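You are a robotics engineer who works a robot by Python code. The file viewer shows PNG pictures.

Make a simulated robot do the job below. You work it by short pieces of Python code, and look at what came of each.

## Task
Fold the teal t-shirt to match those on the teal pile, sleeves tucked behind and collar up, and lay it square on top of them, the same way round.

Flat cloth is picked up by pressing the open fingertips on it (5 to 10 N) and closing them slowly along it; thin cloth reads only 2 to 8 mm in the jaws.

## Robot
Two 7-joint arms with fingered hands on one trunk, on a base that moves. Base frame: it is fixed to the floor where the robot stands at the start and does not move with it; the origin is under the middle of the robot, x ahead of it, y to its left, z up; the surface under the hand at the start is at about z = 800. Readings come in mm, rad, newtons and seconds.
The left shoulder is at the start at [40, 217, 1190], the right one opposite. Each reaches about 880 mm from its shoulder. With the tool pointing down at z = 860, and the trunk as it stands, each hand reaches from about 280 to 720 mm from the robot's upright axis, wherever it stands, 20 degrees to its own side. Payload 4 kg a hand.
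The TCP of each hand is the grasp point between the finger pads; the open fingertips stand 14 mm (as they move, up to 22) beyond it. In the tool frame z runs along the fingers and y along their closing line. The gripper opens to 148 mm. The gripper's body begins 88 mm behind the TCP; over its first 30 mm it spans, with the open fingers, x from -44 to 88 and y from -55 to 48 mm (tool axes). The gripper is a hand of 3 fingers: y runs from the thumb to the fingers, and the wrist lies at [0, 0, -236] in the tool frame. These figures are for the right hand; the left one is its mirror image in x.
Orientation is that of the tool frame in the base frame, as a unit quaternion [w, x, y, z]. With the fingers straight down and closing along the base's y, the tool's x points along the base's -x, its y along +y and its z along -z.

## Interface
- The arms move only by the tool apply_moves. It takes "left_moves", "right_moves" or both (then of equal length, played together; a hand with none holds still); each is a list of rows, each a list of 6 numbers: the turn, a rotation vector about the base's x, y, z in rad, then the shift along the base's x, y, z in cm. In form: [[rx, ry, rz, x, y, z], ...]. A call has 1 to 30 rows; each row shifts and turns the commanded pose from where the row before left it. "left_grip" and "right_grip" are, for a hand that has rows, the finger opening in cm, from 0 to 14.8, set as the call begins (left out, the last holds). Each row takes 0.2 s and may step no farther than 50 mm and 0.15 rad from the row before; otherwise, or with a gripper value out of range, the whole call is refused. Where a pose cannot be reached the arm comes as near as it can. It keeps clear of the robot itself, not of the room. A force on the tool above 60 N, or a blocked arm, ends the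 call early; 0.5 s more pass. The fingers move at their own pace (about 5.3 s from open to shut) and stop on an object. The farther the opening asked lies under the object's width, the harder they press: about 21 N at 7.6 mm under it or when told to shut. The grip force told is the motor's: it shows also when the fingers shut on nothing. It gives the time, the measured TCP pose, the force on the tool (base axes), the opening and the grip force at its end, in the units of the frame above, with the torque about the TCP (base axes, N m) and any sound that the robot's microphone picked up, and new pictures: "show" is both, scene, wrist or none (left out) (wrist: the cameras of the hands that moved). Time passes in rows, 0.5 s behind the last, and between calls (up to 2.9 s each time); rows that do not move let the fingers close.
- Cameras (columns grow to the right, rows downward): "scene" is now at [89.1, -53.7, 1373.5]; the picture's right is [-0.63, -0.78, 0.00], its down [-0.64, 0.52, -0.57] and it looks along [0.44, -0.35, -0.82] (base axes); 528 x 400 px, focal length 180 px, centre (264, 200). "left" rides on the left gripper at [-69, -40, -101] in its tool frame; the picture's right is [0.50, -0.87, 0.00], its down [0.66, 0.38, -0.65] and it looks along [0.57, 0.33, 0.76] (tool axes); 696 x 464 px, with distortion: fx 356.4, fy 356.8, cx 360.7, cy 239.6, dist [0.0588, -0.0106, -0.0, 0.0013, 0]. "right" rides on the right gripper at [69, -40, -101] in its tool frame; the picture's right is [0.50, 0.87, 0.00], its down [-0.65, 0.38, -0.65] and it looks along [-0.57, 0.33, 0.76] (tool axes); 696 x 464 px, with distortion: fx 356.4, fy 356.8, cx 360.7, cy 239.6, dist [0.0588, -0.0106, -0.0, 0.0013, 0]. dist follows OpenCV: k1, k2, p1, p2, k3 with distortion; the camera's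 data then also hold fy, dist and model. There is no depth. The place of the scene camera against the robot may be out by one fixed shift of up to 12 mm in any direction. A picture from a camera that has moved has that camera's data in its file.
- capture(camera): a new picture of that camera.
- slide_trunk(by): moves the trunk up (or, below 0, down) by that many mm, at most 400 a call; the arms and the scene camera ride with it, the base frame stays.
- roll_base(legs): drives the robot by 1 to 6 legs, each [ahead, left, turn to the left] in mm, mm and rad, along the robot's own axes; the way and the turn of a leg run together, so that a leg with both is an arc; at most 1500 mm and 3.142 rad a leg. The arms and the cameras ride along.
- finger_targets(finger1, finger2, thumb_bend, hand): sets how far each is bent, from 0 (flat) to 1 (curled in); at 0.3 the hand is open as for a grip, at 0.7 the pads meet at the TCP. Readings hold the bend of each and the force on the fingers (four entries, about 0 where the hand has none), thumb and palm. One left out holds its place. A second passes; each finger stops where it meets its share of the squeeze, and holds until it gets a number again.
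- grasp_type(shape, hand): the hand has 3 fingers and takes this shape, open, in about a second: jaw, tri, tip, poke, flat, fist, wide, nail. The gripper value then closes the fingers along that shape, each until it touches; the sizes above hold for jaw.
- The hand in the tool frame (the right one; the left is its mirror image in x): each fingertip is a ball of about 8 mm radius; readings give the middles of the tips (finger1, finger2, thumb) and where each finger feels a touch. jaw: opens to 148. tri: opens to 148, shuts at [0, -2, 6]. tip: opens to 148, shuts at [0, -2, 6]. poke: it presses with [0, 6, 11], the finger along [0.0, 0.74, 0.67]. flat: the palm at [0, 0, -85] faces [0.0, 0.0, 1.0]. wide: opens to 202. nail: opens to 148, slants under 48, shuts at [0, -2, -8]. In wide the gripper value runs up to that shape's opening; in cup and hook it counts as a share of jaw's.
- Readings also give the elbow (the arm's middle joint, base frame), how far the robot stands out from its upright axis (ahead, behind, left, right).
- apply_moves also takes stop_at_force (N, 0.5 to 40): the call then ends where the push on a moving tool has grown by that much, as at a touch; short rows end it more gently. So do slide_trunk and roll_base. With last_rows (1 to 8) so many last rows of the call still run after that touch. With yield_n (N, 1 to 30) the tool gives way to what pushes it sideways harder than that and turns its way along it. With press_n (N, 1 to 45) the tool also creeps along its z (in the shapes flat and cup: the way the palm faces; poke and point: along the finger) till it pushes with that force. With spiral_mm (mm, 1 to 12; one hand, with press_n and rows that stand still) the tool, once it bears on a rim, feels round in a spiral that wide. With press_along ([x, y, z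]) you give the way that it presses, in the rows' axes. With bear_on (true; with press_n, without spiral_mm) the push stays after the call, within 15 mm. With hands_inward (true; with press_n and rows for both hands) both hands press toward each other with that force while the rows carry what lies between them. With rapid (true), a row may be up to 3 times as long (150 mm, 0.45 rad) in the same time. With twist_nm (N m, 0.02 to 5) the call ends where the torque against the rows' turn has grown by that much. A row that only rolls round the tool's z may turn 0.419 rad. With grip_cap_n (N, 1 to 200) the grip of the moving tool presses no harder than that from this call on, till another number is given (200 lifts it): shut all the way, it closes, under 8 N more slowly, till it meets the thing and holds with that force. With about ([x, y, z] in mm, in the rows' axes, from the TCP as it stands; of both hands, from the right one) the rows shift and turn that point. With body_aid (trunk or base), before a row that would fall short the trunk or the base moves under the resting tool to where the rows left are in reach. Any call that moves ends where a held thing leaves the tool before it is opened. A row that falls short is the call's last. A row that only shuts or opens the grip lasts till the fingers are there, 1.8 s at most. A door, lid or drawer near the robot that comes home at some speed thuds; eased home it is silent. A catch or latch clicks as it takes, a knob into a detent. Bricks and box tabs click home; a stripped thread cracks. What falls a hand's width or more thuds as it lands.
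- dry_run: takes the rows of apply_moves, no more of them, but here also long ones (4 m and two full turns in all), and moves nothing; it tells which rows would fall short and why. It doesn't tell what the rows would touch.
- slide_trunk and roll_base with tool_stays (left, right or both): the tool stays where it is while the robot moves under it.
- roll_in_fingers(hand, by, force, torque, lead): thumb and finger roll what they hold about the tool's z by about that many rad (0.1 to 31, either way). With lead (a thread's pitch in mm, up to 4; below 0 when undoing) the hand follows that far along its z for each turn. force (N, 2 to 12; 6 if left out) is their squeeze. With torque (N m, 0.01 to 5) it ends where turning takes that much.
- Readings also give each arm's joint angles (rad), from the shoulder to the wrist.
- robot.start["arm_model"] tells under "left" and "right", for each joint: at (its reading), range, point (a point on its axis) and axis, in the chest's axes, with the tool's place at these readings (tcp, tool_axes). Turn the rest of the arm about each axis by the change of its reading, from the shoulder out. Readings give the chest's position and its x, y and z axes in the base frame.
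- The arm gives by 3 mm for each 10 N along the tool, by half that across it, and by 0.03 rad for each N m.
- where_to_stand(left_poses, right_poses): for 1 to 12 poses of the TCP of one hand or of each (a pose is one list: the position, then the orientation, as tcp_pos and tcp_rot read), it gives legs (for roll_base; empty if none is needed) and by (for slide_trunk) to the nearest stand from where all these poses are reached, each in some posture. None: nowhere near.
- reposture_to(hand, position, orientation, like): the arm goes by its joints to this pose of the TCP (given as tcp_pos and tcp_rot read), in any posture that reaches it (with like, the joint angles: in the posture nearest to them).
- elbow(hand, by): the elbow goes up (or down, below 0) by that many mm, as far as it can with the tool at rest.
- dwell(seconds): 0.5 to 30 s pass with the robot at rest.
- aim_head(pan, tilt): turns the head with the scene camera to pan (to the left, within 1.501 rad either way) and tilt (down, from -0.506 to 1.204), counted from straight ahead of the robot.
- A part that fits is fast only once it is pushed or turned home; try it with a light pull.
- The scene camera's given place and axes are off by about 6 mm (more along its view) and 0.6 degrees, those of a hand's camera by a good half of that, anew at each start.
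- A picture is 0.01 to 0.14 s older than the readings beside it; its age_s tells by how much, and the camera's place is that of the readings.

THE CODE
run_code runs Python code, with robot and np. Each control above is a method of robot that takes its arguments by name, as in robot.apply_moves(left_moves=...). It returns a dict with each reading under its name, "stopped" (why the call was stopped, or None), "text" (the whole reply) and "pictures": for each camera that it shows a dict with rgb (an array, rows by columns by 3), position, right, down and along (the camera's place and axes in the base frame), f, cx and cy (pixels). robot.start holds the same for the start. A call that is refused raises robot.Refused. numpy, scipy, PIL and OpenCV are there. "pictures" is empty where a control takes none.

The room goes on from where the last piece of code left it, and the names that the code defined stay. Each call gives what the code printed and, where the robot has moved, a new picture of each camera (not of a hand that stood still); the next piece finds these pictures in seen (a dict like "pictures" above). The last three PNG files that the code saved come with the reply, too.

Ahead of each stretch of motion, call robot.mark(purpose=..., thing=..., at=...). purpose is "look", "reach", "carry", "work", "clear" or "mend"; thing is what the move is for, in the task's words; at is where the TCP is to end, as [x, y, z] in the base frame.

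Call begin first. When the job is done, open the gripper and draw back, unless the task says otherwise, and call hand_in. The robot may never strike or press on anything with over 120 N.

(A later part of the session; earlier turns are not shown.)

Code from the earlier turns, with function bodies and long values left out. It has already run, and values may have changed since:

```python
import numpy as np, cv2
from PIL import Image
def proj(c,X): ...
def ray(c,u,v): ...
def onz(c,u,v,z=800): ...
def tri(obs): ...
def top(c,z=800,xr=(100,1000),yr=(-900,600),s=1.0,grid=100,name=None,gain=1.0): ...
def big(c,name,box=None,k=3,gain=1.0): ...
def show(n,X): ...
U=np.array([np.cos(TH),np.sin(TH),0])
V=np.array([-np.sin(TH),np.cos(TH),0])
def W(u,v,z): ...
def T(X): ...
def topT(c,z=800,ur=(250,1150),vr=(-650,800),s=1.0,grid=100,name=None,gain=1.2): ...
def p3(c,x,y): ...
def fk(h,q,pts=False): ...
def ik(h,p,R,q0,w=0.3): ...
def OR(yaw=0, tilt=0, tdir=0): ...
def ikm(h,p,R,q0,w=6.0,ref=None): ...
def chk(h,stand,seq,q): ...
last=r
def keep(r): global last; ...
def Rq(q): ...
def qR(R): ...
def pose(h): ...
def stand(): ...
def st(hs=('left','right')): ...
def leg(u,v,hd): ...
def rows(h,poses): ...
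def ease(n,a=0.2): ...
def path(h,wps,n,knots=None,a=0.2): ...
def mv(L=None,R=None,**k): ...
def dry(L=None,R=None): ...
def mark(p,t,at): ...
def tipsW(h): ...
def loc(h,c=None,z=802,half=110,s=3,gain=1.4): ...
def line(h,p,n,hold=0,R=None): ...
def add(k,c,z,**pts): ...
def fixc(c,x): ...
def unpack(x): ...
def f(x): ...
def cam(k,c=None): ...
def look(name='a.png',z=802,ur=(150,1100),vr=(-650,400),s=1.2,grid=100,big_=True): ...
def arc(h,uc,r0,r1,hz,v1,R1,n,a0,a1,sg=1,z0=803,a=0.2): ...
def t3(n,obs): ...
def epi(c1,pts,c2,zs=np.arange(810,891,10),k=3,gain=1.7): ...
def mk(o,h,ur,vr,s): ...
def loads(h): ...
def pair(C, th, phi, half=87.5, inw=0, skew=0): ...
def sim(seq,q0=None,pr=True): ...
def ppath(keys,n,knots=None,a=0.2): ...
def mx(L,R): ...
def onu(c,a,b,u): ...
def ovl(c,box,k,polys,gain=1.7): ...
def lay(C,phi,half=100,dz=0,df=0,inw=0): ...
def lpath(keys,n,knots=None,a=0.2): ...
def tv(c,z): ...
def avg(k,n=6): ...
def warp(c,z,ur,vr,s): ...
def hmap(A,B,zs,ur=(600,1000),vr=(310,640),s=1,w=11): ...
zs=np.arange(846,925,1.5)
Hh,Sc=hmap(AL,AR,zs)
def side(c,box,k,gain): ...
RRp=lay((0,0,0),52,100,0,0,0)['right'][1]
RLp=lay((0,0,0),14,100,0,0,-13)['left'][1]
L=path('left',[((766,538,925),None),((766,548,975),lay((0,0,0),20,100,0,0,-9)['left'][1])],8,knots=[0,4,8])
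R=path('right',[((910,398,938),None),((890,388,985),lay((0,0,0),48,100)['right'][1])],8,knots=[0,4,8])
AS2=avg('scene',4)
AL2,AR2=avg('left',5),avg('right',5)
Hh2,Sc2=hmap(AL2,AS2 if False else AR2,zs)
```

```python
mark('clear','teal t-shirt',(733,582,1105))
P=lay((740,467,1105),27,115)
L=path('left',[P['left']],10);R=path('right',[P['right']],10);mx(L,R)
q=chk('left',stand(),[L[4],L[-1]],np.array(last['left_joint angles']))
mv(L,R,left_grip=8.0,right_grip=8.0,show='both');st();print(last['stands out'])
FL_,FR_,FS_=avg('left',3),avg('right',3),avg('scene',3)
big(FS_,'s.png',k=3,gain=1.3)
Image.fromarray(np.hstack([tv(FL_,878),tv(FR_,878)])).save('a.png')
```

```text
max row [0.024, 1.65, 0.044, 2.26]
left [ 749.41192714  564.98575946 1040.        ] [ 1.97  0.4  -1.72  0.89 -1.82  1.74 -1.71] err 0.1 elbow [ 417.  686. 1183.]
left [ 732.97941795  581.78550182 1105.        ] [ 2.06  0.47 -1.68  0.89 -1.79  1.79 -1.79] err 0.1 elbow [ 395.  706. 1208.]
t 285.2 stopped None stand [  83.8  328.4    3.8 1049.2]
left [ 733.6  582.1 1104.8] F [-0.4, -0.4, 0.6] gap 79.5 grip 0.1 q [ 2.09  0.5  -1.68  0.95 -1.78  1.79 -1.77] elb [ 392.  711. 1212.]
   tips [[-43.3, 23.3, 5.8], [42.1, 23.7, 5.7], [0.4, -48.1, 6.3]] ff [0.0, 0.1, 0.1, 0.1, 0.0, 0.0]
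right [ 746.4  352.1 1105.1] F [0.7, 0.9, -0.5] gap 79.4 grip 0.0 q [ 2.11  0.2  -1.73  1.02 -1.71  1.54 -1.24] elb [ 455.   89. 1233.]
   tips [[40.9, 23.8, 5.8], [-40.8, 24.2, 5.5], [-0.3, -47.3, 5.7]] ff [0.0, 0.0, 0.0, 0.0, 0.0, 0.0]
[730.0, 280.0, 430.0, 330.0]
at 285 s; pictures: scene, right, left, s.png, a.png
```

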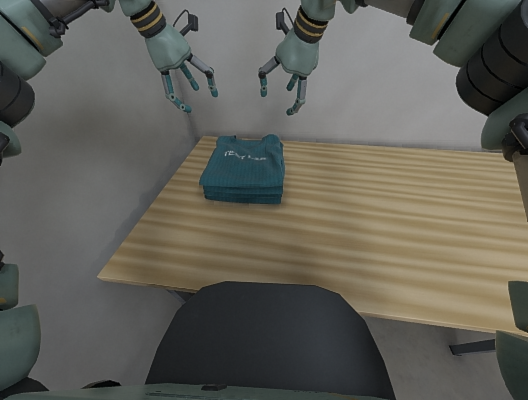

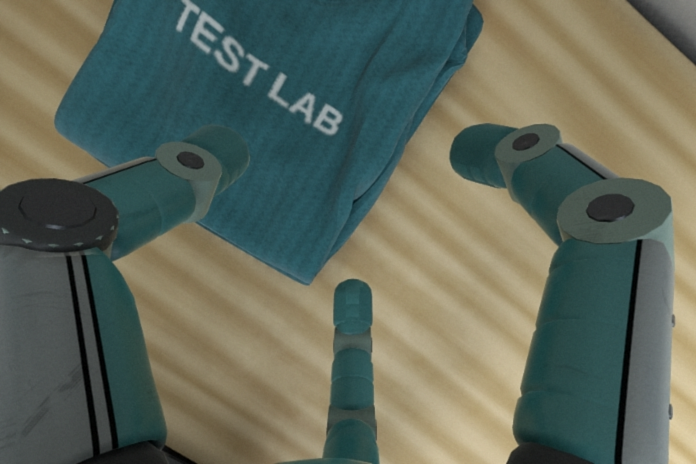

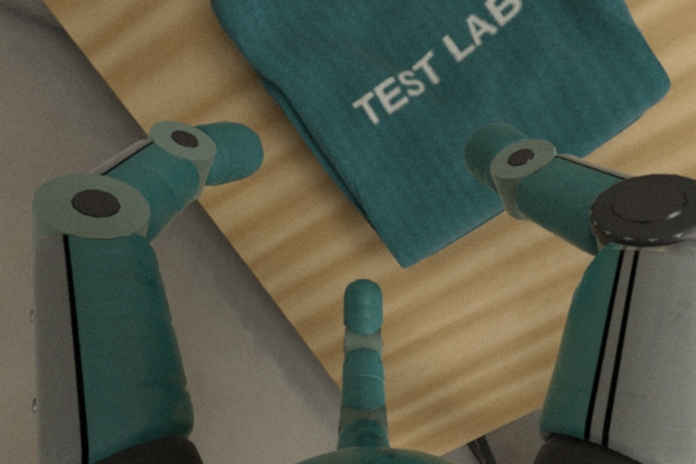

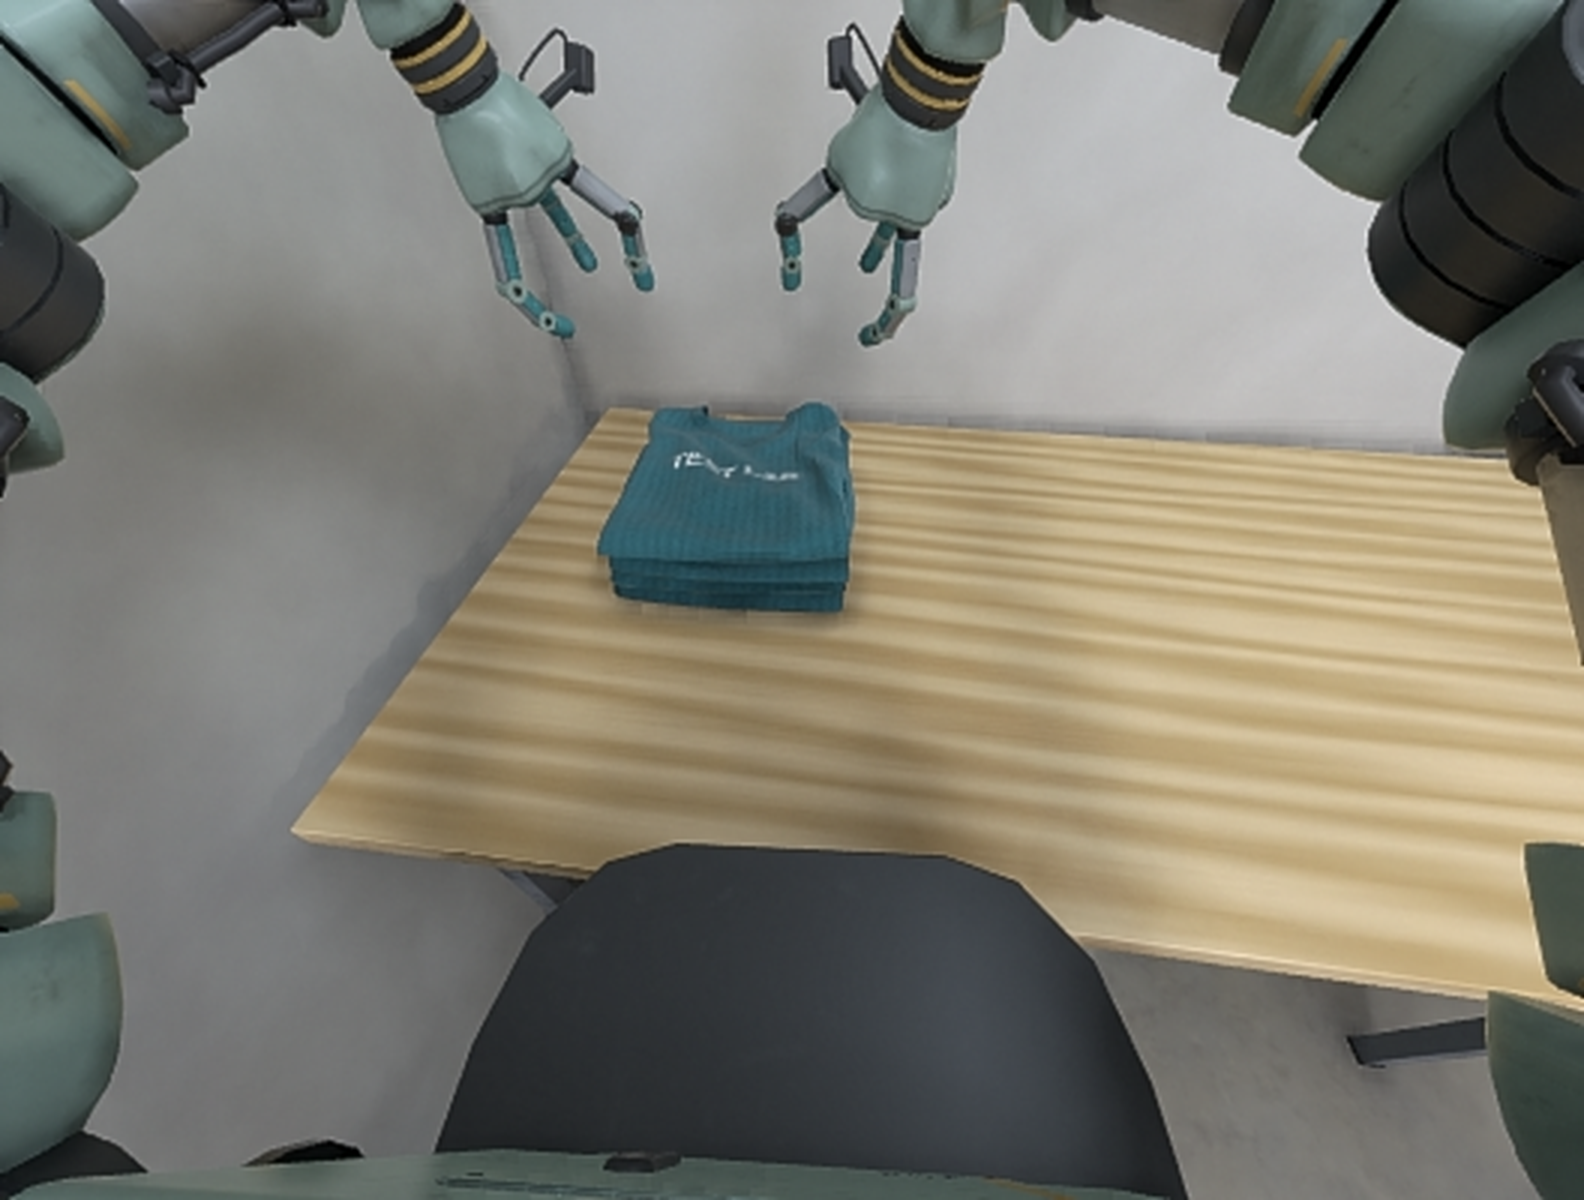

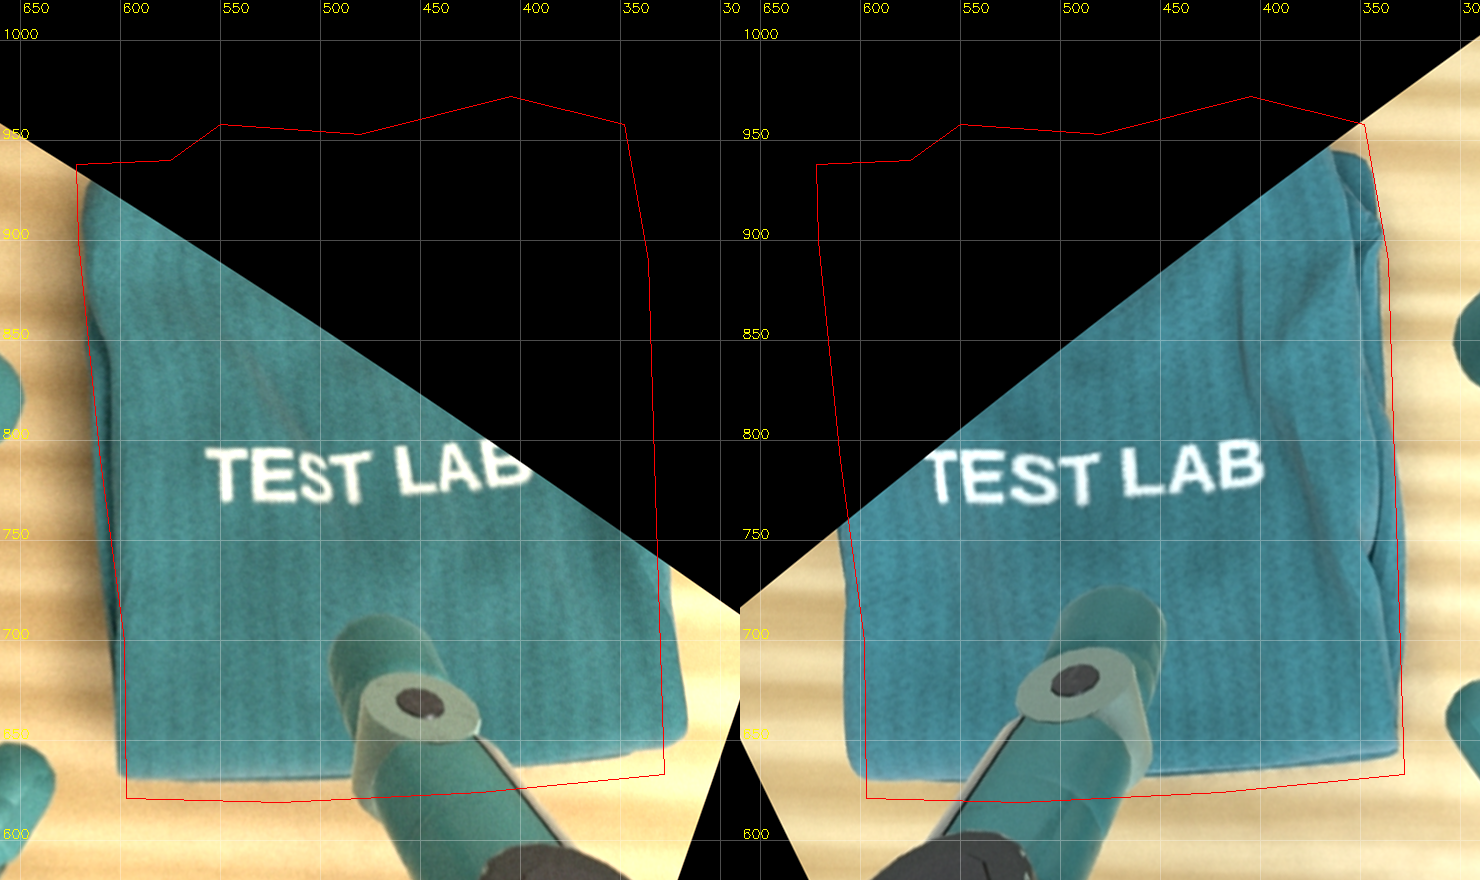

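Request:
hand_in()

```text
Handed in.
```

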